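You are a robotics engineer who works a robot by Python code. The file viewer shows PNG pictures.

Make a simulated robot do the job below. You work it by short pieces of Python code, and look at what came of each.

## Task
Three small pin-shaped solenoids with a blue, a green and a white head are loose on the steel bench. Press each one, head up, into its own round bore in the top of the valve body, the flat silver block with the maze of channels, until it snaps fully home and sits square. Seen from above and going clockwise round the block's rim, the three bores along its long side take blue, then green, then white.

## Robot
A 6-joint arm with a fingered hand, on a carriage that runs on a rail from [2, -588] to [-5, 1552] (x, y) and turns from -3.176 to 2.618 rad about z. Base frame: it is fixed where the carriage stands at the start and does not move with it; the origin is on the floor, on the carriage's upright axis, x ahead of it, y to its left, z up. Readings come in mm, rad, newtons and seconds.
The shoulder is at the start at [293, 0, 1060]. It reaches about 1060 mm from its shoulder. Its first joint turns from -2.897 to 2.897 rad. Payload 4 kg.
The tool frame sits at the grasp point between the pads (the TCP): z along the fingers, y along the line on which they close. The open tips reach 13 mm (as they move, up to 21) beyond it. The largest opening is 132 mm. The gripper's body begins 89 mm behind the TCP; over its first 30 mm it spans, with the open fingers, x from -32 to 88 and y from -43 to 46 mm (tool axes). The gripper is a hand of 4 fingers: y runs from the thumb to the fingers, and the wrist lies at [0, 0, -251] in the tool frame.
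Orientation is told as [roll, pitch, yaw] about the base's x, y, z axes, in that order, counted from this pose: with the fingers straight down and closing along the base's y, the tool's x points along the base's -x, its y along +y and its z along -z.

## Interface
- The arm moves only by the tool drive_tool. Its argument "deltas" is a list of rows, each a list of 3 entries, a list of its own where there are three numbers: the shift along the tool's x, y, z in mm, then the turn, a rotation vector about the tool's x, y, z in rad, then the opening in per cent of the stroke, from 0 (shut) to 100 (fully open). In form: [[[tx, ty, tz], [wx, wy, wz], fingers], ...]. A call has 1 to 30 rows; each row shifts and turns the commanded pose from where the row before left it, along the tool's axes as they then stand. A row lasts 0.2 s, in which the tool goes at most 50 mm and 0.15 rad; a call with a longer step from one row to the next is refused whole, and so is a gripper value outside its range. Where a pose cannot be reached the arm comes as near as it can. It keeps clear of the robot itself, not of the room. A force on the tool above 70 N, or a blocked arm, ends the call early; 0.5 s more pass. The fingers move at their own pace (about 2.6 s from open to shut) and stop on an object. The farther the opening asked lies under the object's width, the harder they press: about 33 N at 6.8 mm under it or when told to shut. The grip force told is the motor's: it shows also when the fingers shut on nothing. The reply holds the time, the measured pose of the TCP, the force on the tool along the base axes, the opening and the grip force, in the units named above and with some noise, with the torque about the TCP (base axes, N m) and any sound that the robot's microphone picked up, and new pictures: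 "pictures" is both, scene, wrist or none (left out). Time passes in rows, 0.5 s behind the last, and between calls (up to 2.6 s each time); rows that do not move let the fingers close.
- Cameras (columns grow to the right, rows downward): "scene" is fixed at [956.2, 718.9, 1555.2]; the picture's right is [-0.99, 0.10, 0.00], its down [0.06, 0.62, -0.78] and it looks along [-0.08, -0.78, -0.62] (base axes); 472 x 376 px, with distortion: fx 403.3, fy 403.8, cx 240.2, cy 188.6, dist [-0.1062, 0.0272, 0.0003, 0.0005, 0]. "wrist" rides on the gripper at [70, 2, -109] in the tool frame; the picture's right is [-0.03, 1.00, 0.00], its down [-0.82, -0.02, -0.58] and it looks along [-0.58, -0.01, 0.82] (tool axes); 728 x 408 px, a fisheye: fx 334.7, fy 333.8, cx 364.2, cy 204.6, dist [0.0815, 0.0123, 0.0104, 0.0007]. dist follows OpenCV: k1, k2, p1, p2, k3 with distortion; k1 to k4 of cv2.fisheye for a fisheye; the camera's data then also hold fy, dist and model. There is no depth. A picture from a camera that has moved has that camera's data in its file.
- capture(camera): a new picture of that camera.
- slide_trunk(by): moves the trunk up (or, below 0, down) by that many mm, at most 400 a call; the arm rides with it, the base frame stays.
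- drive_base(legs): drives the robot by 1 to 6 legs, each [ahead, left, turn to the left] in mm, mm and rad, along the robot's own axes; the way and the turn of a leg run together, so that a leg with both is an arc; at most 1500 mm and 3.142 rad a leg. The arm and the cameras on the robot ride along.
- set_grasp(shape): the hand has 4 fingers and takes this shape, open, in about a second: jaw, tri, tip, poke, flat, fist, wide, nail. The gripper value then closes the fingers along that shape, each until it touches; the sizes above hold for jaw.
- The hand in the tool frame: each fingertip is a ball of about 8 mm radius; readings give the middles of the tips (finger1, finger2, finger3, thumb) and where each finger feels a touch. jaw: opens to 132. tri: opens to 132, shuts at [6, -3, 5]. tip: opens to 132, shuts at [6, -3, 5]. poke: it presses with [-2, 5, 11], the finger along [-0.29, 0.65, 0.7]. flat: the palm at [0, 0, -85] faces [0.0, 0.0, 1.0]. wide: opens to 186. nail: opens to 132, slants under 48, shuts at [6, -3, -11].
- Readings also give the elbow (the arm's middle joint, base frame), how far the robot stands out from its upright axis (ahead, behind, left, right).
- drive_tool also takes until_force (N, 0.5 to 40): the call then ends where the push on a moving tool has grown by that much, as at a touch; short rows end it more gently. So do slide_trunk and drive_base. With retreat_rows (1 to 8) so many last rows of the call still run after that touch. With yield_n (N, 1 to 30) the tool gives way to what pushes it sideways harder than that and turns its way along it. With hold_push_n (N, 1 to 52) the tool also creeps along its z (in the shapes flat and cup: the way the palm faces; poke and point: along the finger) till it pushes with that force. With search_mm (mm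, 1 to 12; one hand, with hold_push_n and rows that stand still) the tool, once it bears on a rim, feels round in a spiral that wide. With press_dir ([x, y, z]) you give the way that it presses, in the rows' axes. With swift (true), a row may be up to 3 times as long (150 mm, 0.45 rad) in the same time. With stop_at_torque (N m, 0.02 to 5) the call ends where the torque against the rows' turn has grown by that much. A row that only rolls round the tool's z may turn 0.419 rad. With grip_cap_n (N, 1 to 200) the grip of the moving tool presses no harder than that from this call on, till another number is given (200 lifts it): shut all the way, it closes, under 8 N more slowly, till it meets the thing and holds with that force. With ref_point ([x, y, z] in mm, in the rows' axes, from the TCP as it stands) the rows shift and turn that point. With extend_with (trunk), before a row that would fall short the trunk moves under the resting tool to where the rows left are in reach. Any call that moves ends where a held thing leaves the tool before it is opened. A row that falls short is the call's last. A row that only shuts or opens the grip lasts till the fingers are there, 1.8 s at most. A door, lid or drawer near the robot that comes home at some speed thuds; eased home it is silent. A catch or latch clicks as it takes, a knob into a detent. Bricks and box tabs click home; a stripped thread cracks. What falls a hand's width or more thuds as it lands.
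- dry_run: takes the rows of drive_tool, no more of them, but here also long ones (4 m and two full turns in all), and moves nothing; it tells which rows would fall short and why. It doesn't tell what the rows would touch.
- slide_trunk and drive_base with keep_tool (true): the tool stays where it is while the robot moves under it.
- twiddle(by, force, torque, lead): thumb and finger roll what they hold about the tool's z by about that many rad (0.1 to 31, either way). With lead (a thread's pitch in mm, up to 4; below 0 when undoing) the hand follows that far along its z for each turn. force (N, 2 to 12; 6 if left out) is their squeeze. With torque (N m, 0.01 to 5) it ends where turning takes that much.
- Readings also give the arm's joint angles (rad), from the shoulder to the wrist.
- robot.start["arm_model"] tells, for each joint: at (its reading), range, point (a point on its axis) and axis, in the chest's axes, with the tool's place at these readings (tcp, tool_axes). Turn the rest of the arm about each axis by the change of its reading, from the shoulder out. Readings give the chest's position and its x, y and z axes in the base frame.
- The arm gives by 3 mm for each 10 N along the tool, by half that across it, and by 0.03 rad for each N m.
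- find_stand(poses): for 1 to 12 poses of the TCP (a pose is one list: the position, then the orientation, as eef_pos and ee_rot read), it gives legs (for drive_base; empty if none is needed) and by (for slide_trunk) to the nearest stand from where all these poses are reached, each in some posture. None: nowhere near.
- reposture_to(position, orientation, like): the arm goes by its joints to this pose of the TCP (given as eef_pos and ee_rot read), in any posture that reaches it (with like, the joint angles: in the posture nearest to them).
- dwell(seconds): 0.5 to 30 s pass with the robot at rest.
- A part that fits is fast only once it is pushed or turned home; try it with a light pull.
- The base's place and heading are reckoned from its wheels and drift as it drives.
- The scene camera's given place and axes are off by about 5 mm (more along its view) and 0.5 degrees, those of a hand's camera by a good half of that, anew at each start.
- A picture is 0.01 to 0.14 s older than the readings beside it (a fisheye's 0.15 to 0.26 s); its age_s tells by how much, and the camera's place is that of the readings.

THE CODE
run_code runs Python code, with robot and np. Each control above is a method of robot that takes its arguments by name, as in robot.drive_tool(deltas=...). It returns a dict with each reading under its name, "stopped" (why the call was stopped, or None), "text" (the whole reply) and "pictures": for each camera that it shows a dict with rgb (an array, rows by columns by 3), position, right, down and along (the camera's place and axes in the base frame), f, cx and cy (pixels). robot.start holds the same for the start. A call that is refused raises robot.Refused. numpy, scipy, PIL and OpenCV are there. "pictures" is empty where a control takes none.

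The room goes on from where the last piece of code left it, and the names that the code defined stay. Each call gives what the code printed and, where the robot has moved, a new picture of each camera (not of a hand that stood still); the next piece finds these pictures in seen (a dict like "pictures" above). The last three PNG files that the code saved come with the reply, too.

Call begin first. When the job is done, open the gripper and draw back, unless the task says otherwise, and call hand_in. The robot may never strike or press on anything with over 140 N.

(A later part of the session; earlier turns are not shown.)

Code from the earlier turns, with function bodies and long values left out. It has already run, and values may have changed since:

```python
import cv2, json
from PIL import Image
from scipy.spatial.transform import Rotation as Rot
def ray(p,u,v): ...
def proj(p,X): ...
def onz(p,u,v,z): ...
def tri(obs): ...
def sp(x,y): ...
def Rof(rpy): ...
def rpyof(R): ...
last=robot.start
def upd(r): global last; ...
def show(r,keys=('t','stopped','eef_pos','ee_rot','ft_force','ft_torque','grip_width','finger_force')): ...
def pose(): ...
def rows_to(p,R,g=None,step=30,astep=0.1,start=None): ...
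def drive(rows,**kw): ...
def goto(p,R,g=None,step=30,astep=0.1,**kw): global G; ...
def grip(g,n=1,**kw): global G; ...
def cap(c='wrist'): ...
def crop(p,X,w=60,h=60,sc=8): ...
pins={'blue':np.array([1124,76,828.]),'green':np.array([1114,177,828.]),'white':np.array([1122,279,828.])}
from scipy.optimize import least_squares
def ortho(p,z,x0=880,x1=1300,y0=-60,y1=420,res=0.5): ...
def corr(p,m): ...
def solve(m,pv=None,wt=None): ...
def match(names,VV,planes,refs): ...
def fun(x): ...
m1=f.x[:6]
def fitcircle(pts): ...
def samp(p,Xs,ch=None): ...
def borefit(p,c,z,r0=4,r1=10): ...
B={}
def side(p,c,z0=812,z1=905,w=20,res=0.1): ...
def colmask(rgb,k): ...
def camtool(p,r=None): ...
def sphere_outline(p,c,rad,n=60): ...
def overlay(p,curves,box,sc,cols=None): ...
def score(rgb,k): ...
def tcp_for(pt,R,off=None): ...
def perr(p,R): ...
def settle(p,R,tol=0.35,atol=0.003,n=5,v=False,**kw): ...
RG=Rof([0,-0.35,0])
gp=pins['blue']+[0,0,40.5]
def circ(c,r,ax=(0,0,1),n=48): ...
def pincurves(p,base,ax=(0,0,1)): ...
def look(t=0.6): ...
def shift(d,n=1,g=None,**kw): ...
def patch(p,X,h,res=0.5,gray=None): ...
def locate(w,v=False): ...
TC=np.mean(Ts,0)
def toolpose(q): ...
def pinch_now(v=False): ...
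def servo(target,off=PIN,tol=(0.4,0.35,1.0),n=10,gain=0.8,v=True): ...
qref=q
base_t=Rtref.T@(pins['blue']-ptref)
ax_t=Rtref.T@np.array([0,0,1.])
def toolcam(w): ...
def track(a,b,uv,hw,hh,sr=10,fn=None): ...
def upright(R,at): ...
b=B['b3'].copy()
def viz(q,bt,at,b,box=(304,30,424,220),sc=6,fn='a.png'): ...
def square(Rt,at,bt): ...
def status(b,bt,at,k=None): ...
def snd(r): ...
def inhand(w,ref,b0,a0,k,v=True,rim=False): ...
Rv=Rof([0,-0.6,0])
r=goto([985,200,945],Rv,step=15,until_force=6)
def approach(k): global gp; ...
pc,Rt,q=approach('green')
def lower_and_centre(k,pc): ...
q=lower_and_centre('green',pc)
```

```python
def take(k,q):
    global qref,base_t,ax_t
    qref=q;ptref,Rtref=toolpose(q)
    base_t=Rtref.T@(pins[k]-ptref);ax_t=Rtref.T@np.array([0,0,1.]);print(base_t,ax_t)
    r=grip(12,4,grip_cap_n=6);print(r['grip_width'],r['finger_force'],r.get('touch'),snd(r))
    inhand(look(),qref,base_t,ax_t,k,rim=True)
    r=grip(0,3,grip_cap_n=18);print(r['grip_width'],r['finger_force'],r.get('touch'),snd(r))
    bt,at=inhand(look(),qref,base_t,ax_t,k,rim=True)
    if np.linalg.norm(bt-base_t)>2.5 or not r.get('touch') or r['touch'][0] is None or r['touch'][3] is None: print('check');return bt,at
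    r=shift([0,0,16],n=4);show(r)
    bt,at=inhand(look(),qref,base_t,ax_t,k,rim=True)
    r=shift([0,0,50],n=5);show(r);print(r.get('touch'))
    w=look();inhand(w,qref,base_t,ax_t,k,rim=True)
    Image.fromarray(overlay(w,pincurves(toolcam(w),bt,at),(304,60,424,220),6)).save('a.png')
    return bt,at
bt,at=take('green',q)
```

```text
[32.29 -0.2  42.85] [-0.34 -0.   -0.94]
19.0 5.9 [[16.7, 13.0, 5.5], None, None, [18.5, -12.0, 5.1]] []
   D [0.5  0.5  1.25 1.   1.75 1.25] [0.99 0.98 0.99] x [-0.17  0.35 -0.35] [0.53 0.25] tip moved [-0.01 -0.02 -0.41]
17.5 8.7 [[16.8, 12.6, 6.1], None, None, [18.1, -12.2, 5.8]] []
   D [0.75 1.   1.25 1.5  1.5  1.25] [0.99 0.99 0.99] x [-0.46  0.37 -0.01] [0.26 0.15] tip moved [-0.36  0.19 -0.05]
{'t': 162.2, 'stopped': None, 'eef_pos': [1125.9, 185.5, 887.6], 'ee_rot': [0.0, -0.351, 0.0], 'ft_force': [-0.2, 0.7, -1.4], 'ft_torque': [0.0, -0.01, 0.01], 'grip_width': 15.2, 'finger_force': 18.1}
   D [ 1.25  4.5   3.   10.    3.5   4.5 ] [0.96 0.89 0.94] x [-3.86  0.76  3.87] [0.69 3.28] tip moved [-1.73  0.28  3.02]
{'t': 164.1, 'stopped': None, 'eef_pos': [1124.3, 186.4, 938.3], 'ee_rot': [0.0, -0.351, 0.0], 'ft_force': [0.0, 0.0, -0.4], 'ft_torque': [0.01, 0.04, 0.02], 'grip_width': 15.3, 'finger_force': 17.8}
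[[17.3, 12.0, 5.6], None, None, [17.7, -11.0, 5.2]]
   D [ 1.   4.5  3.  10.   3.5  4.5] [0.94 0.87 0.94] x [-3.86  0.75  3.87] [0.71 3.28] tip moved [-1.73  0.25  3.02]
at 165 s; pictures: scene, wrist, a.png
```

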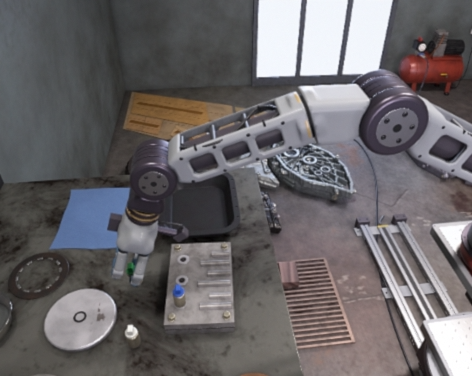

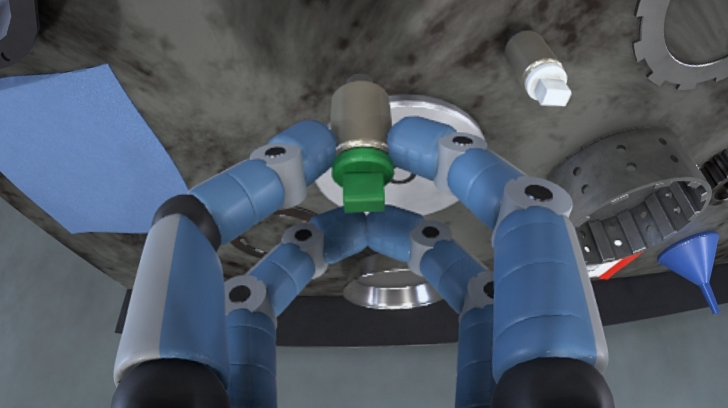

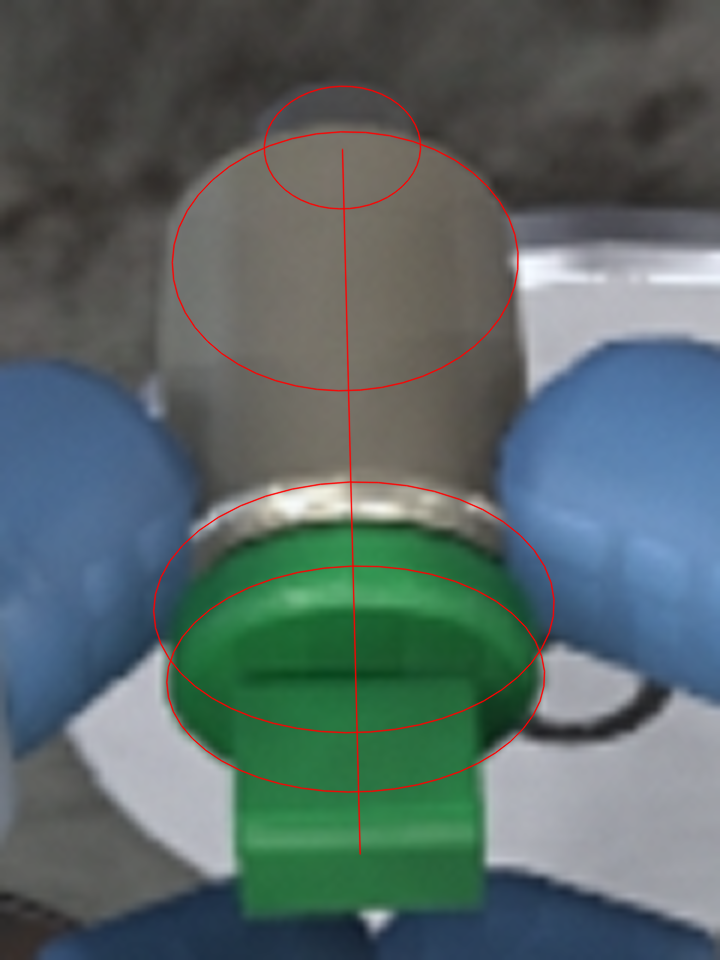

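```python
print(last['fingertips'],last.get('touch'))
wg=corr(seen['wrist'],m1)
box=(314,60,414,220)
A=overlay(qref,[],box,7);Bm=overlay(wg,[],box,7)
im=np.hstack([A,Bm]).copy()
for v in range(60,220,10):
    y=int((v-60+0.5)*7);cv2.line(im,(0,y),(25,y),(255,255,0),1);cv2.line(im,(700,y),(725,y),(255,255,0),1);cv2.putText(im,str(v),(28,y+4),0,0.45,(255,255,0))
Image.fromarray(im).save('a.png')
def prof(w,b0,a0):
    tc=toolcam(w);out=[]
    uv=proj(tc,[b0,b0+a0*64]);vs=np.arange(62,222,0.25);us=np.interp(vs,uv[:,1],uv[:,0])
    I=cv2.remap(w['rgb'].astype(np.float32),(us[:,None]+np.arange(-4,4.1,1)).astype(np.float32),(vs[:,None]+np.zeros(9)).astype(np.float32),cv2.INTER_CUBIC).mean(1)
    return vs,I
from scipy.signal import find_peaks
for w_,b_,a_ in [(qref,base_t,ax_t),(wg,bt,at)]:
    vs,I=prof(w_,b_,a_);g=np.linalg.norm(np.gradient(I,axis=0),axis=1)
    print([(float(vs[i]),round(float(g[i]),1),int(np.sign(np.gradient(I.sum(1))[i]))) for i in find_peaks(g,height=1.2)[0]])
```

```text
[[17.4, 17.2, 5.4], [-18.1, 7.0, 1.2], [-17.2, -4.3, 0.8], [18.6, -16.3, 4.6]] [[16.2, 12.2, 5.6], None, None, [16.7, -11.7, 5.1]]
[(72.0, 2.2, 1), (76.0, 8.3, 1), (126.0, 3.0, 1), (127.25, 8.9, 1), (128.0, 12.4, 1), (129.0, 12.5, 1), (130.0, 13.4, 1), (131.5, 1.9, -1), (132.5, 6.5, 1), (133.25, 9.4, 1), (134.5, 53.6, -1), (136.75, 11.8, 1), (141.75, 3.4, 1), (144.75, 5.7, 1), (146.0, 3.0, 1), (149.0, 12.3, -1), (150.75, 1.4, 1), (163.75, 4.2, 1), (165.0, 1.5, 1), (183.0, 3.2, 1), (184.5, 1.9, -1), (186.0, 5.7, 1), (187.0, 5.7, 1), (189.0, 3.0, -1), (190.25, 8.1, -1), (202.25, 3.4, -1), (204.0, 21.0, 1), (205.75, 1.6, -1), (215.5, 7.1, -1), (217.5, 8.5, 1), (218.75, 1.6, -1)]
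[(73.25, 5.4, 1), (80.0, 8.2, 1), (80.75, 7.6, 1), (138.0, 5.3, 1), (139.0, 7.7, 1), (140.25, 12.5, 1), (143.25, 14.7, 1), (145.0, 25.6, -1), (146.0, 36.3, -1), (147.75, 14.1, 1), (153.75, 1.9, 1), (156.25, 3.7, 1), (157.0, 4.5, 1), (160.75, 14.4, -1), (162.75, 1.6, 1), (171.25, 5.9, -1), (172.75, 8.0, 1), (174.0, 3.8, 1), (175.0, 1.4, 1), (194.0, 2.2, 1), (195.0, 1.8, 1), (197.75, 4.6, 1), (201.0, 7.9, -1), (209.0, 1.2, 1), (211.25, 13.2, 1), (212.75, 12.3, -1), (214.0, 10.0, -1), (216.0, 2.0, -1), (217.75, 1.3, 1)]
at 165 s; pictures: a.png
```

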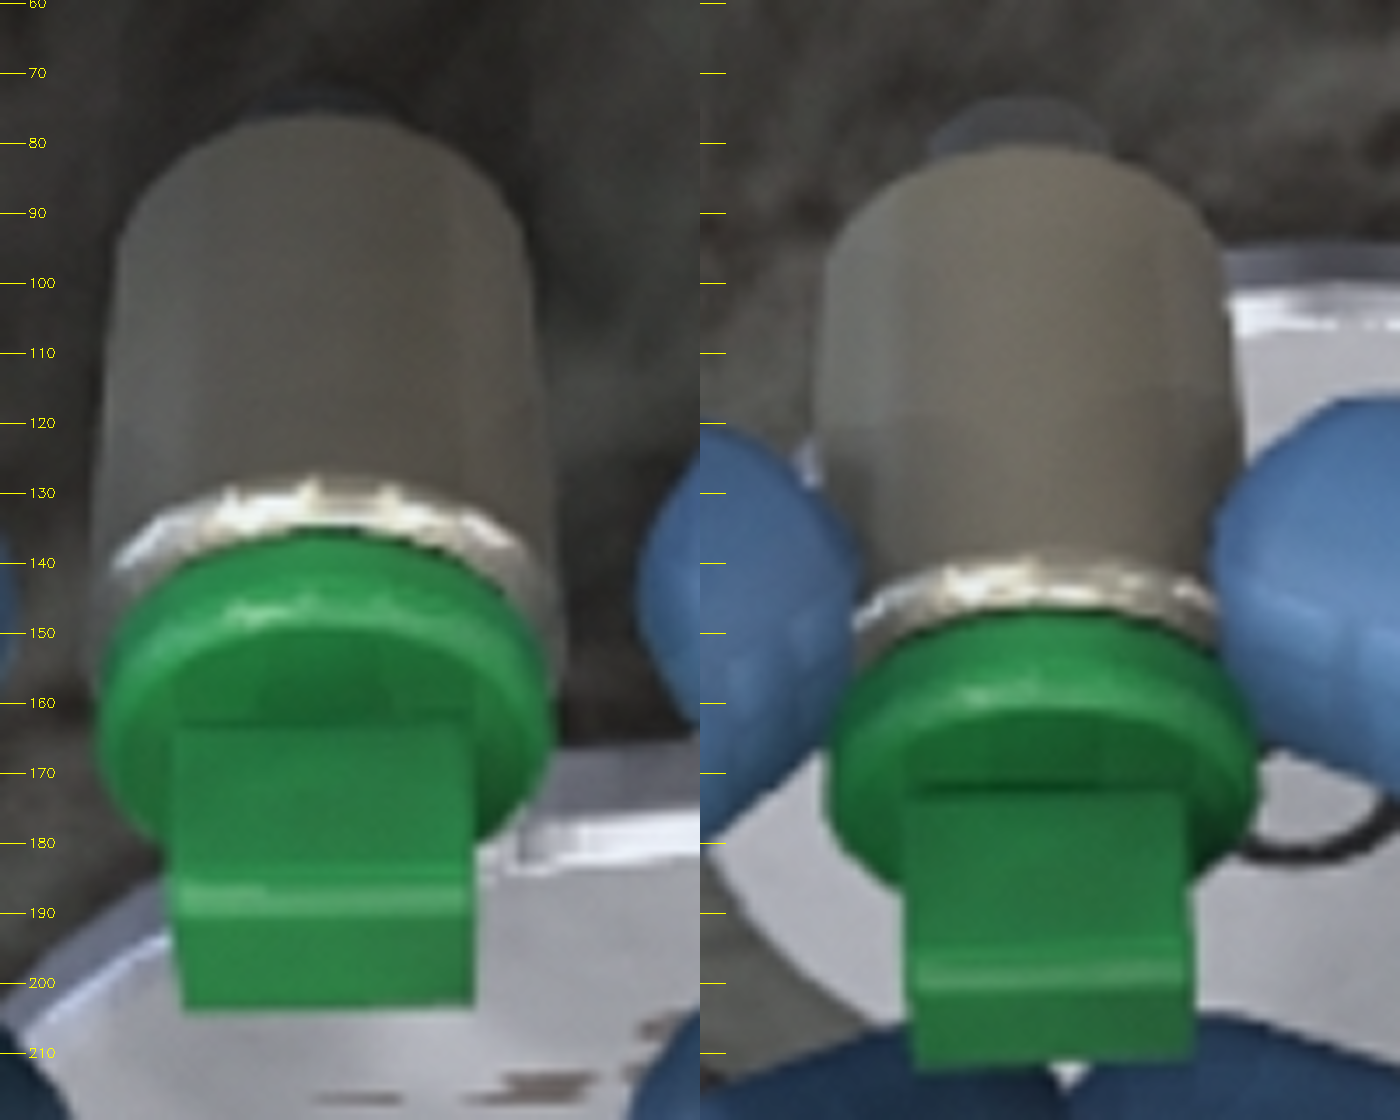

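```python
from scipy.optimize import brentq
tc=toolcam(wg)
def edgefit(vref,vnew,bs,ratios,b0,a0):
    back=np.cross([0,1,0],a0);back/=np.linalg.norm(back);back*=np.sign(back[0])
    hs=[brentq(lambda h:proj(tc,b0+a0*h+back*bb)[0,1]-v,-20,90) for v,bb in zip(vref,bs)];print(np.round(hs,1))
    Xs=np.array([b0+a0*h+back*bb for h,bb in zip(hs,bs)]);c=b0+a0*40
    Ws=np.array([b0+a0*h+back*bb for h,bb,_ in ratios])
    def mv(x,X): return c+x[0]*back+x[1]*a0+Rot.from_rotvec([0,x[2],0]).apply(X-c)
    def res(x): return np.r_[(proj(tc,mv(x,Xs))[:,1]-vnew)/0.35,(np.linalg.norm(mv(x,Ws)-TC,axis=1)/np.linalg.norm(Ws-TC,axis=1)-[r_[2] for r_ in ratios])/0.005]
    f=least_squares(res,np.zeros(3),x_scale=[1,1,.02]);cov=np.linalg.inv(f.jac.T@f.jac)
    print('back,up,deg',f.x[:2],np.degrees(f.x[2]),'sd',np.sqrt(np.diag(cov))*[1,1,57.3],res(f.x))
    b=mv(f.x,b0[None])[0];return b,mv(f.x,(b0+a0)[None])[0]-b
b2,a2=edgefit([72,76,134.5,149,163.75,190.25,204],[73.25,80.4,145.8,160.75,172.75,201,211.7],[6,12.5,11.5,10.5,4.5,3.5,-4.5],[(20,0,1.034),(51,0,1.053),(64,-4.5,1.047)],base_t,ax_t)
print(b2-base_t,a2,bt-base_t,at)
```

```text
[ 0.7 13.7 46.8 52.5 53.6 64.  63.8]
back,up,deg [-4.62 -1.11] 5.522461563322212 sd [0.21 0.21 0.23] [-0.12  0.99 -0.32  0.18  2.   -1.2  -1.55 -3.23 -1.97  2.36]
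[-0.4   0.    1.13] [-0.43 -0.   -0.9 ] [-1.73  0.28  3.02] [-0.4   0.01 -0.92]
at 165 s; pictures: none, as the robot has not moved
```

```python
bt=b2+np.array([0,0.25,0]);at=a2+np.array([0,0.011,0]);at/=np.linalg.norm(at)
qref=wg;base_t=bt.copy();ax_t=at.copy()
RI=upright(RG,at);print(rpyof(RI))
b=B['b2'].copy();b[2]=855.5
p0,Rc=pose();tipz=(p0+Rc@bt)[2];print(tipz)
r=goto(tcp_for([1095,152,886],RI,bt),RI,step=8,astep=0.03);show(r)
inhand(look(),qref,base_t,ax_t,'green',rim=True)
r=goto(tcp_for([b[0],152,886],RI,bt),RI,step=12,until_force=4);show(r)
w=look();inhand(w,qref,base_t,ax_t,'green',rim=True)
q=locate(w,True);pt,Rt=toolpose(q);print('tip-bore',pt+Rt@bt-b,'axis',Rt@at*1000)
viz(q,bt,at,b,box=(304,10,544,230),sc=5)
```

```text
[ 0.01 -0.45 -0.  ]
885.6704315368464
{'t': 166.3, 'stopped': None, 'eef_pos': [1104.3, 149.9, 941.3], 'ee_rot': [0.016, -0.446, -0.005], 'ft_force': [0.7, -0.3, -1.5], 'ft_torque': [0.01, -0.02, -0.02], 'grip_width': 15.3, 'finger_force': 18.1}
   D [5.   1.75 0.   0.25 0.   2.  ] [0.75 0.99 0.96] x [ 0.67  0.03 -1.47] [-0.07  1.01] tip moved [ 1.3   0.08 -1.78]
{'t': 170.2, 'stopped': None, 'eef_pos': [1033.7, 152.4, 937.3], 'ee_rot': [0.016, -0.444, -0.004], 'ft_force': [0.0, -0.7, -1.7], 'ft_torque': [0.03, -0.02, -0.01], 'grip_width': 15.3, 'finger_force': 17.5}
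   D [ 4.75  2.   -0.25  0.25 -0.5   2.5 ] [0.7  0.96 0.94] x [ 0.86 -0.01 -1.92] [-0.39  1.11] tip moved [ 1.55  0.27 -2.26]
loc n 66 med 0.23 shift [ 0.54 -0.17  0.11] rot [-0.12  0.66  1.35]
tip-bore [ 1.59 -2.08 28.77] axis [  1.67  -4.87 999.99]
at 171 s; pictures: scene, wrist, a.png
```

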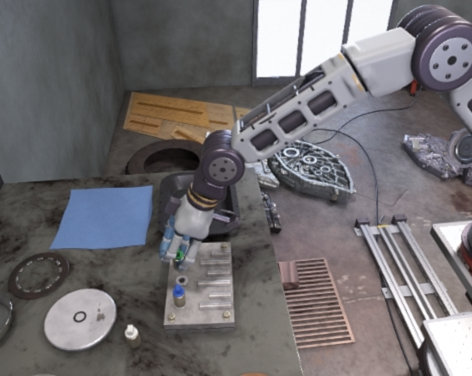

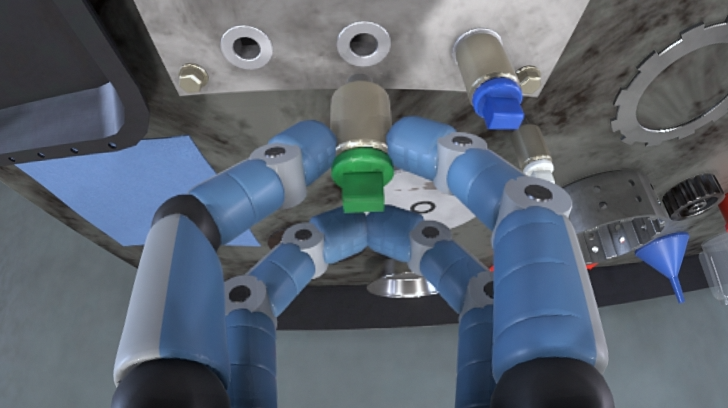

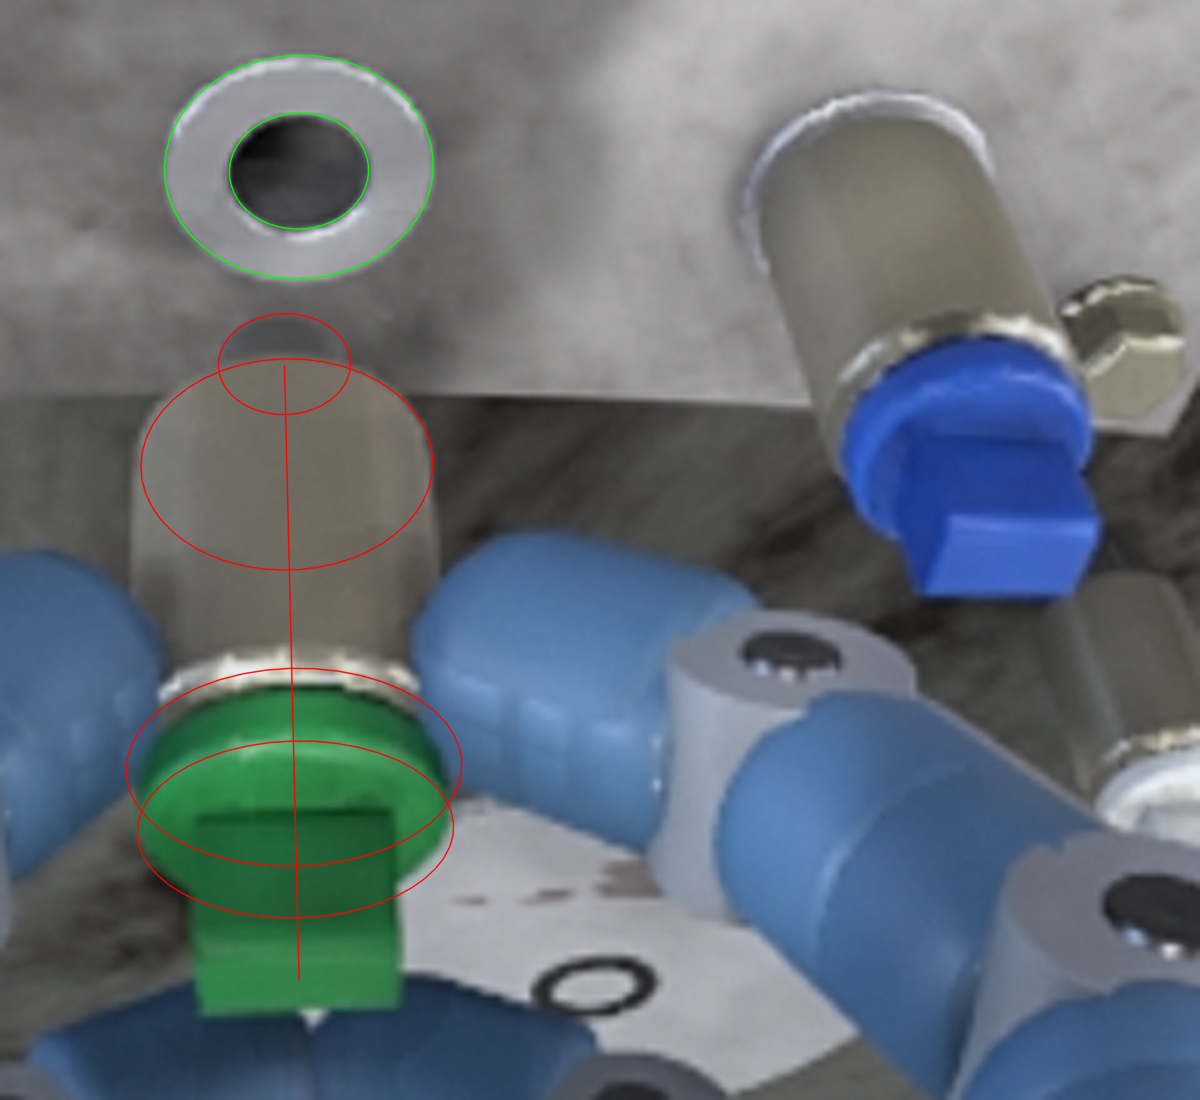

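```python
e=b+[0,0,8]-(pt+Rt@bt)
r=shift([e[0],e[1],0]);r=shift([0,0,e[2]],n=5,until_force=3);show(r)
e,Rt,q=servo(b+[0,0,3],off=bt,tol=(0.45,0.4,0.9));print(Rt@at*1000)
inhand(q,qref,base_t,ax_t,'green')
viz(q,bt,at,b,box=(304,30,544,230),sc=5)
```

```text
{'t': 173.0, 'stopped': None, 'eef_pos': [1032.9, 155.1, 917.2], 'ee_rot': [0.016, -0.444, -0.004], 'ft_force': [0.3, -0.3, -1.3], 'ft_torque': [0.01, -0.03, 0.0], 'grip_width': 15.3, 'finger_force': 17.5}
  e [-0.27  0.72 -4.91] F [0.18, -0.04, -0.99]
  e [ 0.36 -0.34 -1.03] F [0.12, -0.48, -1.07]
  e [ 0.23  0.6  -0.35] F [0.2, -0.02, -1.16]
  e [ 1.05 -0.43 -0.01] F [0.05, 0.04, -0.84]
  e [-0.93  0.7  -0.72] F [-0.05, 0.02, -1.05]
  e [-0.23 -1.01  0.22] F [0.07, -0.01, -1.36]
  e [-0.46  0.07 -0.11] F [-0.01, 0.03, -0.99]
  e [ 0.47 -0.09  0.25] F [-0.2, 0.01, -1.54]
  e [ 0.47 -0.09  0.27] F [0.07, -0.34, -1.12]
  e [ 0.39 -0.12  0.55] F [0.53, -0.03, -1.22]
[  1.67  -3.19 999.99]
   D [-0.75  0.   -1.5   2.5 ] [0.46 0.97 0.91] x [ 1.   -0.1  -2.09] [-1.    1.09] tip moved [ 1.69  0.6  -2.43]
at 184 s; pictures: scene, wrist, a.png
```

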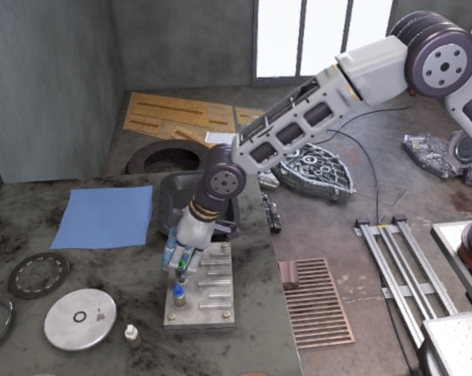

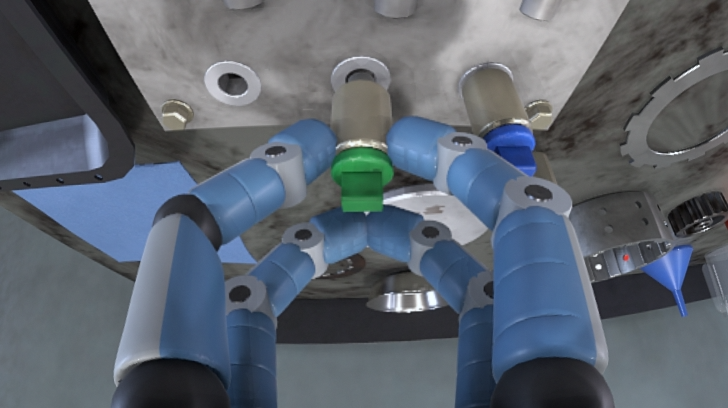

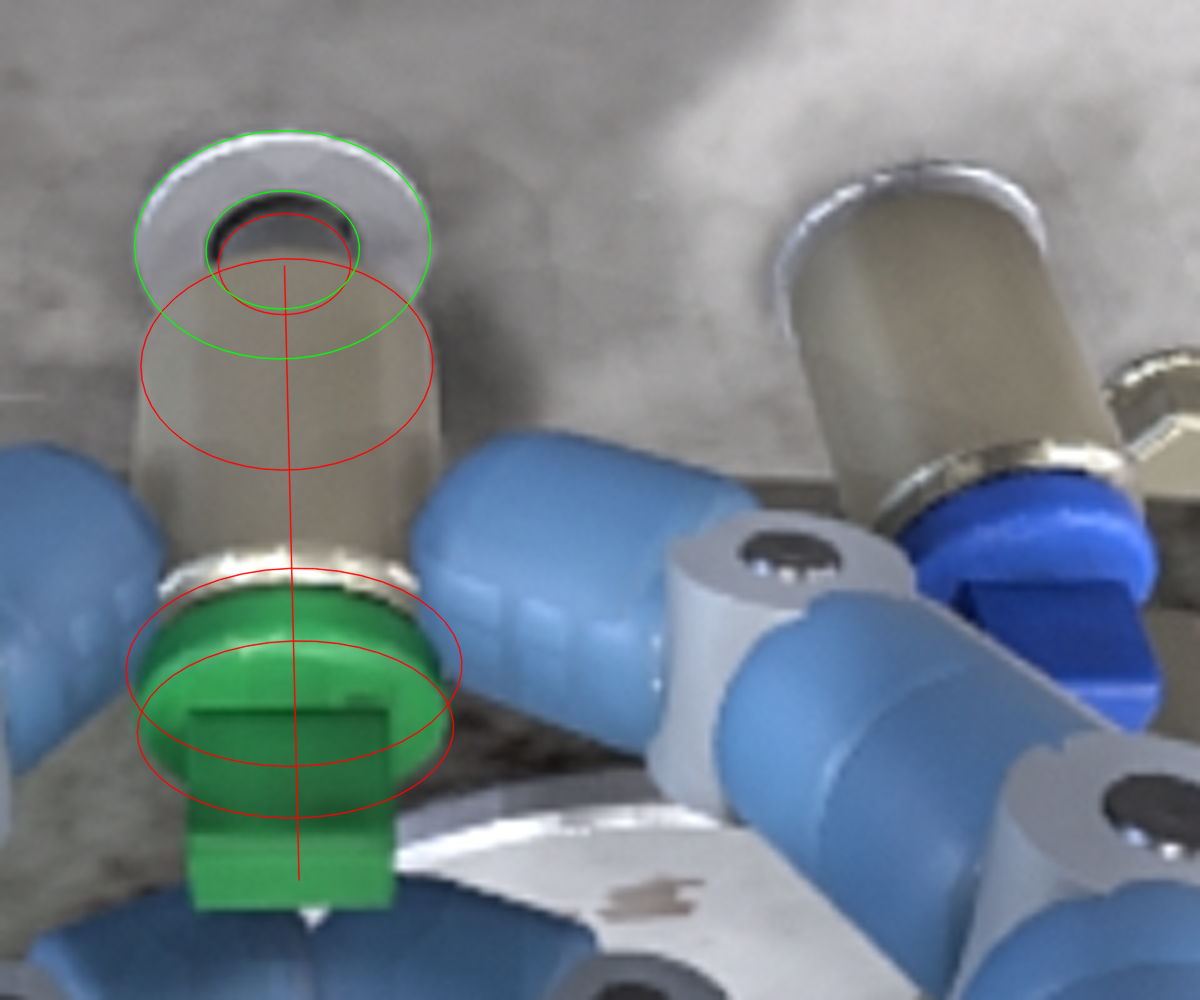

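```python
def insert_free(b,k,depth=-10,adj=np.zeros(2)):
    q=locate(look());
    for i in range(9):
        pt,Rt=toolpose(q);e=b-(pt+Rt@bt);e[:2]+=adj
        if -e[2]<depth: break
        r=shift([*(np.clip(e[:2]*0.6,-1,1)),-2.5],n=3,until_force=4);print(r['stopped'],r['ft_force'],snd(r))
        q=status(b,bt,at,k)
        if r['stopped'] or last['mean force'][2]>1.5: break
    return q
q=insert_free(b,'green',adj=np.array([0.4,0]))
viz(q,bt,at,b,box=(304,30,544,230),sc=5)
```

```text
None [-1.1, 0.1, -1.3] []
tip-bore [ 0.89  0.03 -0.64] axis [ 1.65 -3.32] F [-0.17, 0.3, -0.94] T [-0.01, 0.02, 0.01] grip 14.4 18.3
   D [-0.25  0.   -1.    2.25] [0.5  0.97 0.9 ] x [ 0.91  0.06 -1.87] [-1.    1.05] tip moved [ 1.57  0.76 -2.19]
None [0.1, -0.3, -1.1] []
tip-bore [ 0.64 -0.02 -3.21] axis [ 1.47 -3.85] F [-0.31, -0.35, -1.6] T [-0.02, 0.01, -0.01] grip 14.4 17.4
   D [-0.25  0.   -1.    2.25] [0.42 0.97 0.9 ] x [ 0.91  0.06 -1.87] [-1.    1.05] tip moved [ 1.57  0.76 -2.19]
None [0.6, -0.3, -1.5] []
tip-bore [ 0.92  0.04 -4.35] axis [ 1.85 -3.67] F [-0.09, 0.12, -1.1] T [0.01, -0.02, -0.01] grip 14.4 17.5
   D [-0.25  0.   -0.75  2.25] [0.42 0.97 0.9 ] x [ 0.91  0.03 -1.87] [-0.69  1.05] tip moved [ 1.57  0.51 -2.19]
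None [-1.4, 1.0, -1.4] []
tip-bore [ 0.14 -0.33 -7.08] axis [ 1.63 -3.72] F [-0.24, -0.17, -0.88] T [0.01, -0.03, -0.01] grip 14.4 17.6
   D [-0.25  0.   -0.75  2.25] [0.46 0.97 0.89] x [ 0.91  0.03 -1.87] [-0.69  1.05] tip moved [ 1.57  0.51 -2.19]
None [0.1, 0.5, -1.7] []
tip-bore [ 0.52 -0.3  -9.75] axis [ 1.82 -3.64] F [-0.2, 0.09, -1.35] T [-0.01, -0.02, 0.0] grip 14.4 17.5
   D [-0.25  0.   -0.75  2.5 ] [0.62 0.97 0.88] x [ 1.    0.03 -2.1 ] [-0.7  1.1] tip moved [ 1.69  0.52 -2.43]
None [0.8, 0.1, -1.8] []
tip-bore [  0.7   -0.36 -11.97] axis [ 1.72 -3.76] F [-0.16, -0.05, -1.04] T [0.04, 0.01, 0.0] grip 14.4 18.1
   D [-0.25  0.   -0.75  2.5 ] [0.55 0.97 0.88] x [ 1.    0.03 -2.1 ] [-0.7  1.1] tip moved [ 1.69  0.52 -2.43]
at 195 s; pictures: scene, wrist, a.png
```

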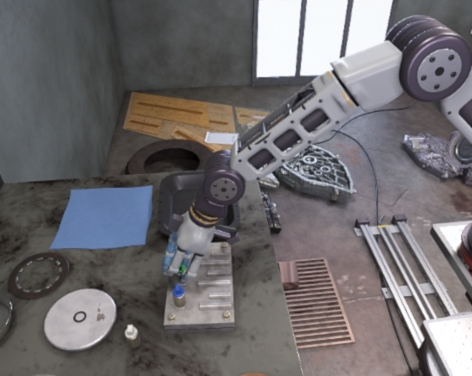

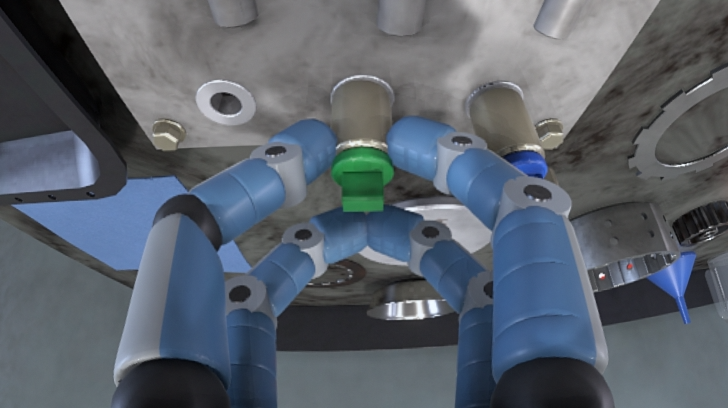

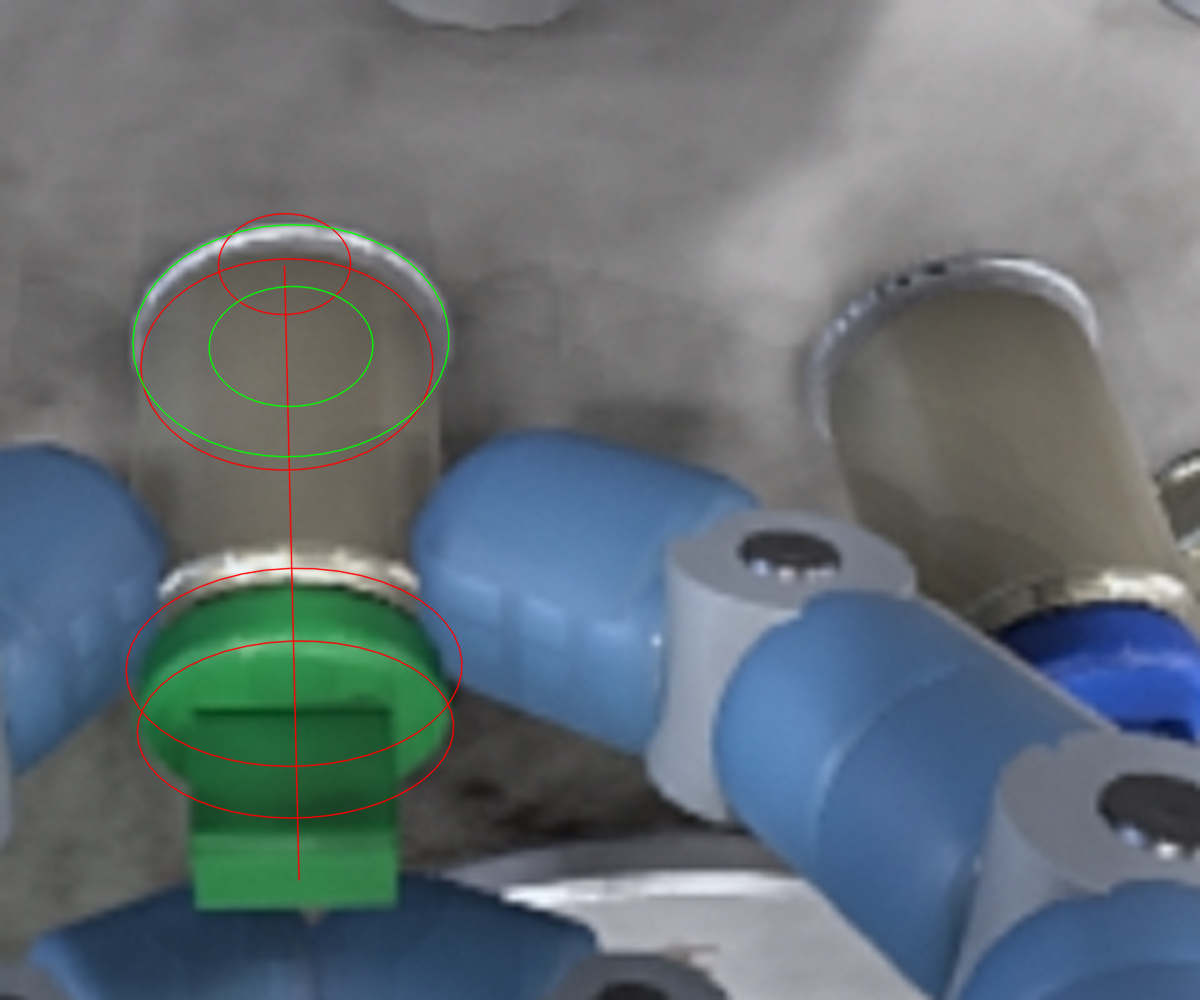

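```python
def press(b,k,fmax=11):
    heard=False
    for i in range(12):
        r=shift([0,0,-1],n=2,until_force=10);s1=snd(r);print(r['stopped'],r['ft_force'],s1)
        q=status(b,bt,at,k)
        if snd(last): print(snd(last))
        if r['stopped'] or last['mean force'][2]>fmax: break
    return q
r=shift([0,0.4,0])
q=press(b,'green')
viz(q,bt,at,b,box=(304,30,544,230),sc=5)
```

```text
None [-0.9, 0.5, 0.8] []
tip-bore [  0.67  -0.15 -12.83] axis [ 2.39 -3.68] F [-0.59, -0.03, 1.33] T [-0.01, 0.02, 0.01] grip 14.5 17.7
   D [0.25 0.25 0.25 2.75] [0.49 0.97 0.9 ] x [ 0.95  0.13 -2.15] [-0.1   1.16] tip moved [ 1.67  0.2  -2.51]
None [1.5, -0.6, 2.4] []
tip-bore [ -0.11   0.48 -12.9 ] axis [ 1.56 -2.66] F [0.75, -1.5, 2.66] T [-0.03, 0.04, -0.02] grip 14.5 17.9
   D [0.   0.75 0.   3.5 ] [0.41 0.93 0.88] x [ 0.93  0.05 -2.47] [-0.11  1.27] tip moved [ 1.72  0.12 -2.87]
None [-2.4, 0.1, 6.3] ['heard: snap']
tip-bore [  0.29   0.27 -11.86] axis [ 3.31 -3.86] F [-2.14, -0.17, 7.37] T [0.01, 0.12, 0.01] grip 14.4 18.1
   D [0.5 1.5 0.5 4.5] [0.54 0.97 0.87] x [ 0.84  0.21 -2.85] [-0.12  1.41] tip moved [ 1.73  0.29 -3.29]
None [-2.5, 0.9, 9.4] []
tip-bore [  0.27   0.02 -12.17] axis [ 2.38 -5.18] F [-1.15, 1.1, 8.64] T [0.02, 0.15, 0.01] grip 15.0 17.7
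   D [1.25 2.25 1.25 5.25] [0.56 0.95 0.84] x [ 0.67  0.46 -2.99] [-0.11  1.54] tip moved [ 1.63  0.53 -3.47]
None [-4.9, 1.7, 9.1] []
tip-bore [  0.42  -0.25 -12.27] axis [ 2.08 -0.47] F [-2.85, 0.89, 9.26] T [0.04, 0.16, -0.03] grip 14.9 17.9
   D [1.75 2.25 1.5  5.5 ] [0.55 0.95 0.86] x [ 0.75  0.66 -3.23] [-0.42  1.53] tip moved [ 1.71  0.95 -3.7 ]
None [-3.7, 0.9, 9.1] []
tip-bore [  0.42  -0.25 -12.39] axis [ 1.97 -0.33] F [-3.32, 0.84, 10.15] T [0.02, 0.18, -0.02] grip 14.9 17.8
   D [1.75 2.5  1.5  5.75] [0.56 0.95 0.87] x [ 0.69  0.66 -3.27] [-0.42  1.57] tip moved [ 1.67  0.95 -3.76]
None [-3.6, 0.3, 12.5] []
tip-bore [  0.38  -0.21 -12.69] axis [1.75 0.07] F [-3.76, 0.53, 13.41] T [0.02, 0.22, 0.01] grip 14.9 18.5
   D [1.75 3.25 1.75 6.75] [0.55 0.95 0.84] x [ 0.61  0.62 -3.67] [-0.13  1.67] tip moved [ 1.65  0.71 -4.18]
at 207 s; pictures: scene, wrist, a.png
```

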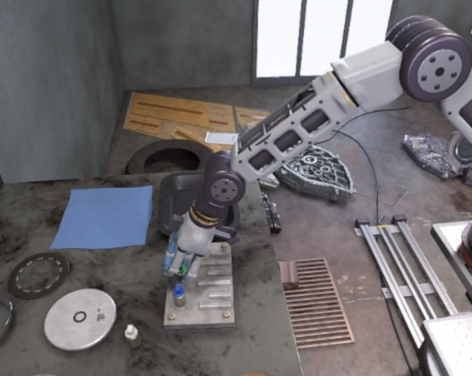

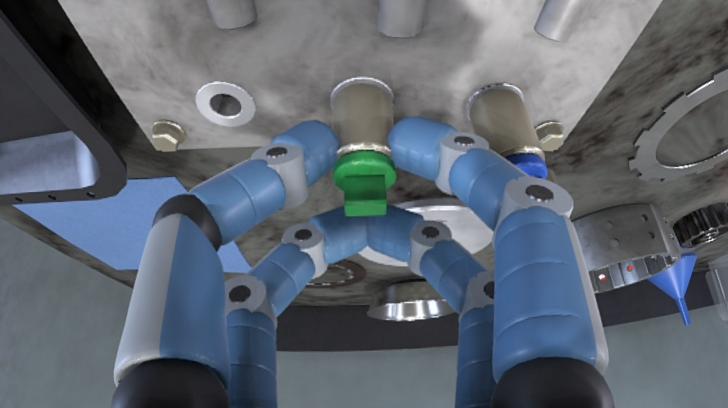

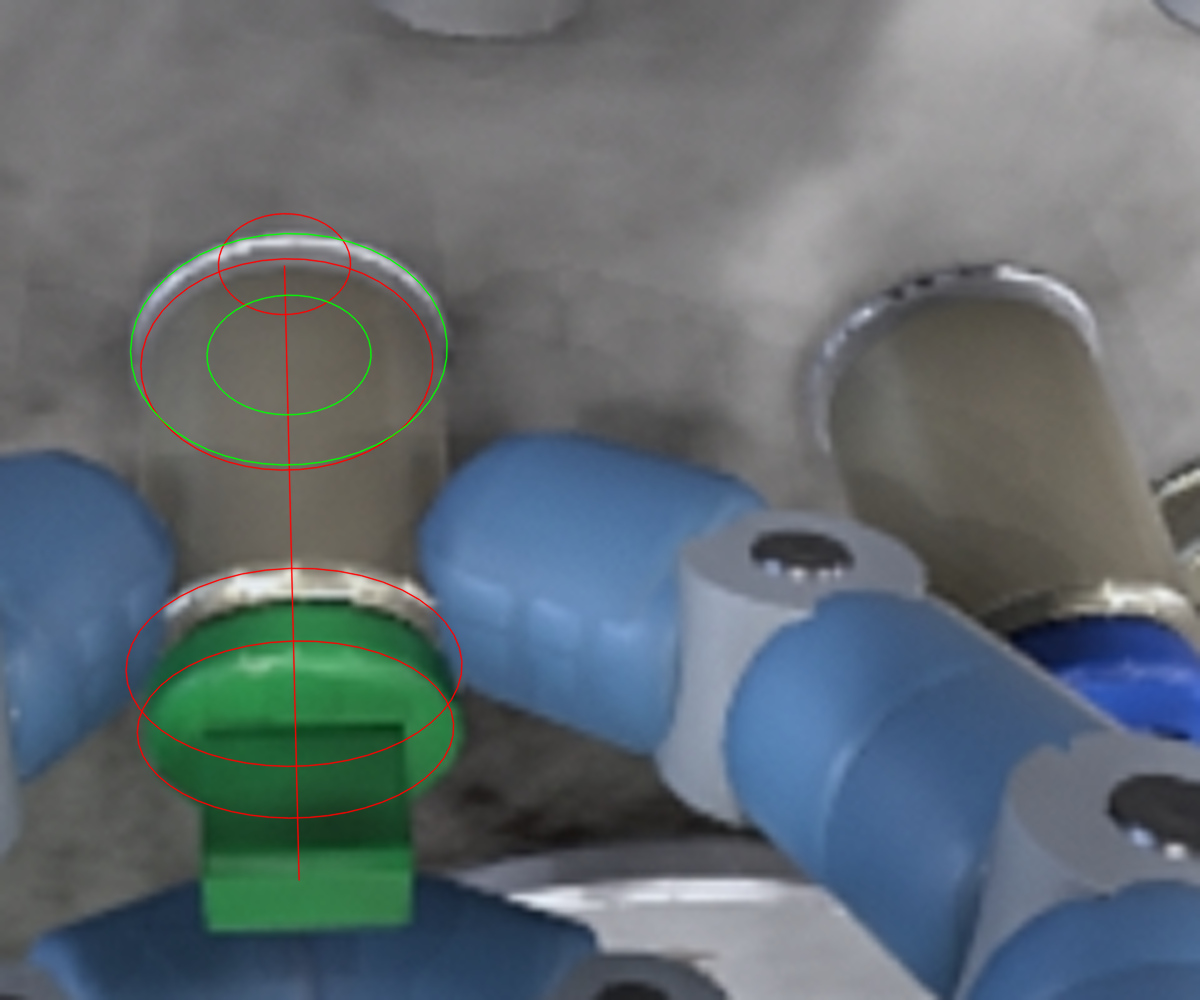

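```python
def pulltest(b):
    for i in range(16):
        F=np.array(last['mean force'])
        r=shift([*np.clip(F[:2]*0.15,-0.4,0.4),1.5 if F[2]>5 else 0.9],n=2);
        if snd(r) or r['stopped']: print(r['stopped'],snd(r))
        q=status(b,bt,at)
        if last['mean force'][2]<-3.2: break
    ok=last['mean force'][2]<-3.2
    for i in range(6):
        F=np.array(last['mean force'])
        r=shift([*np.clip(F[:2]*0.15,-0.4,0.4),-1],n=2)
        if snd(r) or r['stopped']: print(r['stopped'],snd(r))
        q=status(b,bt,at)
        if last['mean force'][2]>0: break
    return ok,q
ok,q=pulltest(b);print(ok)
if ok:
    r=grip(24,4);print(r['grip_width'],r['mean force'],r.get('touch'),snd(r))
    r=shift([0,0,50],n=8,until_force=4);show(r)
```

```text
tip-bore [  0.46  -0.17 -12.5 ] axis [-0.36  0.49] F [-1.38, 0.49, 12.29] T [0.04, 0.16, 0.01] grip 14.9 17.7
tip-bore [  0.58  -0.12 -12.37] axis [-0.53  0.88] F [-0.26, 0.77, 8.32] T [0.0, 0.09, 0.04] grip 14.9 18.1
tip-bore [  0.22   0.08 -12.15] axis [-2.21  1.85] F [1.85, -0.89, 5.87] T [-0.02, 0.06, 0.05] grip 15.1 18.1
tip-bore [  0.23   0.04 -11.85] axis [-0.29  1.07] F [1.05, -0.01, 2.97] T [-0.03, 0.03, 0.05] grip 14.8 17.9
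tip-bore [  0.15   0.12 -11.56] axis [-0.32  1.05] F [0.6, 0.01, 1.04] T [-0.02, -0.03, 0.02] grip 14.8 18.2
tip-bore [  0.25   0.19 -11.27] axis [-0.97  1.17] F [0.37, 0.17, -1.76] T [-0.03, -0.01, 0.02] grip 14.7 18.0
tip-bore [  0.38   0.18 -11.2 ] axis [-1.1  1.1] F [-0.81, 0.1, -2.45] T [-0.01, -0.01, 0.01] grip 14.6 17.5
tip-bore [  0.4    0.19 -11.18] axis [-1.04  1.11] F [-0.49, -0.01, -3.12] T [0.0, -0.01, 0.04] grip 14.6 18.2
tip-bore [  0.3   -0.03 -10.63] axis [-2.27  0.22] F [-0.81, 2.31, -7.67] T [0.0, -0.09, 0.05] grip 14.3 18.4
tip-bore [  0.35   0.16 -10.89] axis [-1.3   1.34] F [-1.84, 0.67, -4.33] T [-0.05, -0.01, 0.07] grip 14.3 17.6
tip-bore [  0.27   0.13 -11.16] axis [-0.98  1.27] F [-1.75, -0.05, -2.07] T [-0.05, -0.01, 0.04] grip 14.3 17.9
tip-bore [  0.2   0.1 -11.5] axis [0.09 1.11] F [-0.65, -0.33, 1.53] T [-0.01, 0.06, 0.02] grip 14.4 18.2
True
31.6 [-0.11, -0.01, 0.81] None []
{'t': 228.5, 'stopped': None, 'eef_pos': [1032.1, 155.2, 946.5], 'ee_rot': [0.014, -0.446, -0.004], 'ft_force': [0.0, 0.0, 0.0], 'ft_torque': [0.02, -0.02, -0.02], 'grip_width': 31.7, 'finger_force': 0.0}
at 229 s; pictures: scene, wrist
```

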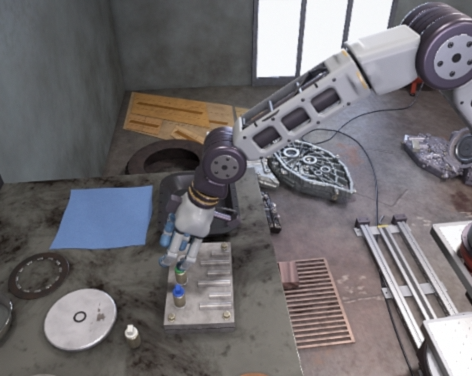

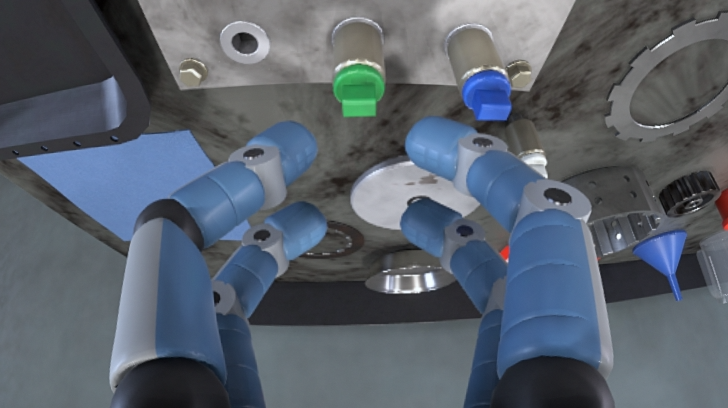

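```python
pc,Rt,q=approach('white')
Image.fromarray(overlay(q,pincurves(q,pins['white']),(304,10,424,140),7)).save('b.png')
```

```text
{'t': 229.8, 'stopped': None, 'eef_pos': [1031.4, 155.3, 965.7], 'ee_rot': [-0.008, -0.351, 0.005], 'ft_force': [0.0, -0.1, -0.2], 'ft_torque': [-0.03, -0.03, 0.0], 'grip_width': 44.6, 'finger_force': 0.1}
{'t': 231.6, 'stopped': None, 'eef_pos': [1134.8, 288.0, 965.0], 'ee_rot': [0.002, -0.348, -0.001], 'ft_force': [0.5, -0.1, 0.1], 'ft_torque': [0.01, 0.0, 0.04], 'grip_width': 44.6, 'finger_force': 0.1}
{'t': 233.9, 'stopped': None, 'eef_pos': [1134.8, 287.3, 917.1], 'ee_rot': [0.002, -0.349, -0.001], 'ft_force': [-0.4, -0.2, 0.2], 'ft_torque': [0.02, 0.0, 0.01], 'grip_width': 44.6, 'finger_force': 0.1}
loc n 37 med 0.17 shift [1.29 1.54 0.56] rot [ 0.8  -0.41  0.34]
[ -1.03  -0.65 -45.09] [   2.44 -347.83   -1.22]
at 234 s; pictures: scene, wrist, b.png
```

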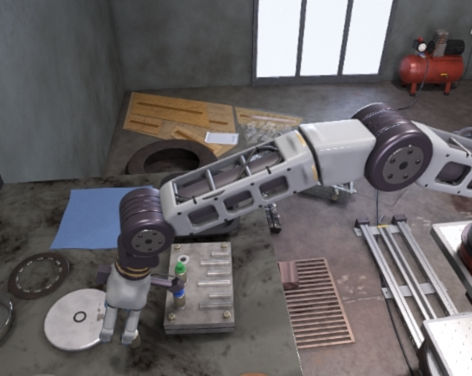

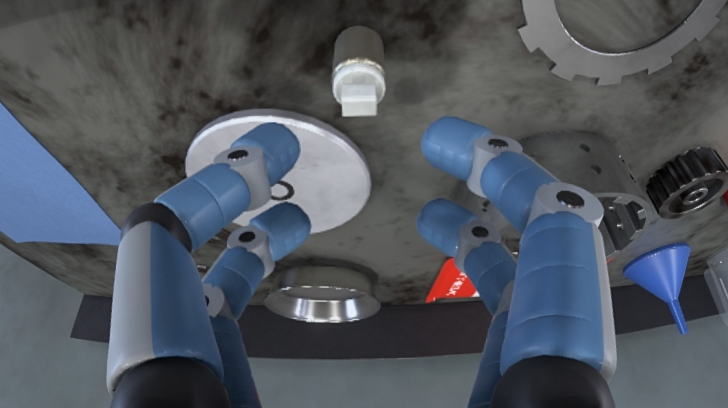

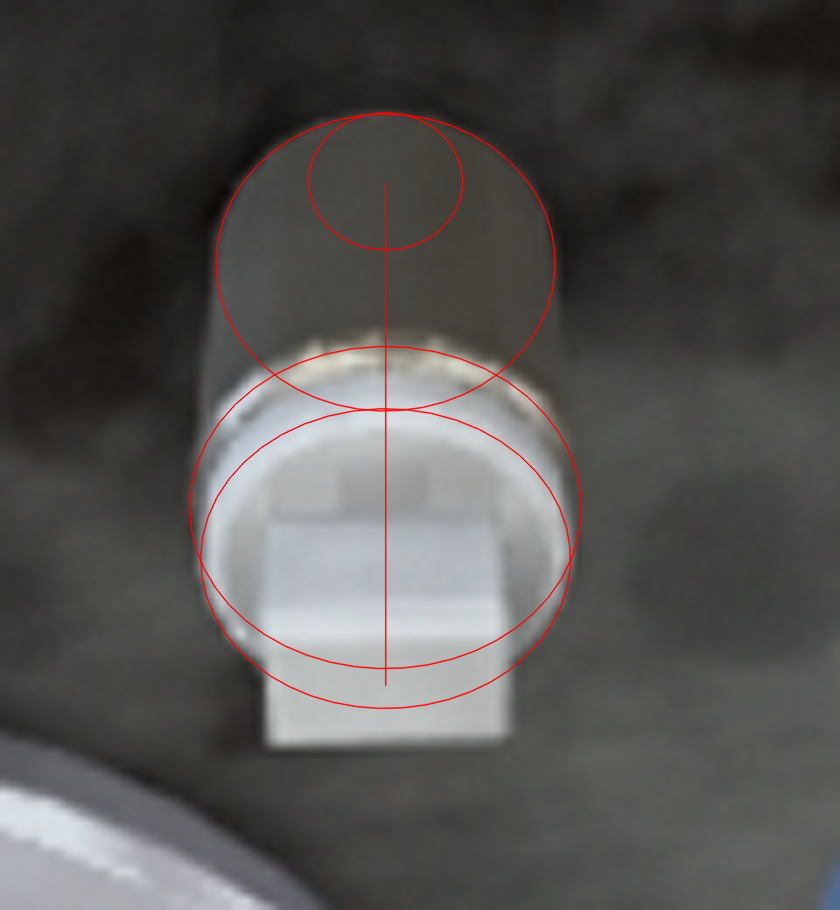

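```python
q=lower_and_centre('white',pc)
```

```text
{'t': 237.2, 'stopped': None, 'eef_pos': [1132.4, 286.0, 873.0], 'ee_rot': [0.002, -0.349, -0.001], 'ft_force': [-0.3, 0.0, 0.4], 'ft_torque': [0.0, 0.0, -0.04], 'grip_width': 44.6, 'finger_force': 0.1}
  e [0.6  0.6  0.23] F [-0.28, 0.08, -0.02]
32.6 [[17.9, 25.0, 4.9], [-17.9, 24.0, 5.0], [-17.1, -24.1, 5.4], [17.9, -24.9, 5.8]]
  e [0.63 0.58 0.18] F [0.28, 0.09, 0.28]
  e [-0.42 -0.3   1.09] F [-0.3, 0.05, 0.1]
  e [ 0.78  0.58 -0.33] F [0.47, 0.24, -0.5]
  e [ 0.62 -0.47 -0.29] F [0.09, -0.1, 0.3]
  e [-0.3  -0.31 -0.4 ] F [0.55, -0.06, -0.16]
at 244 s; pictures: scene, wrist, a.png
```

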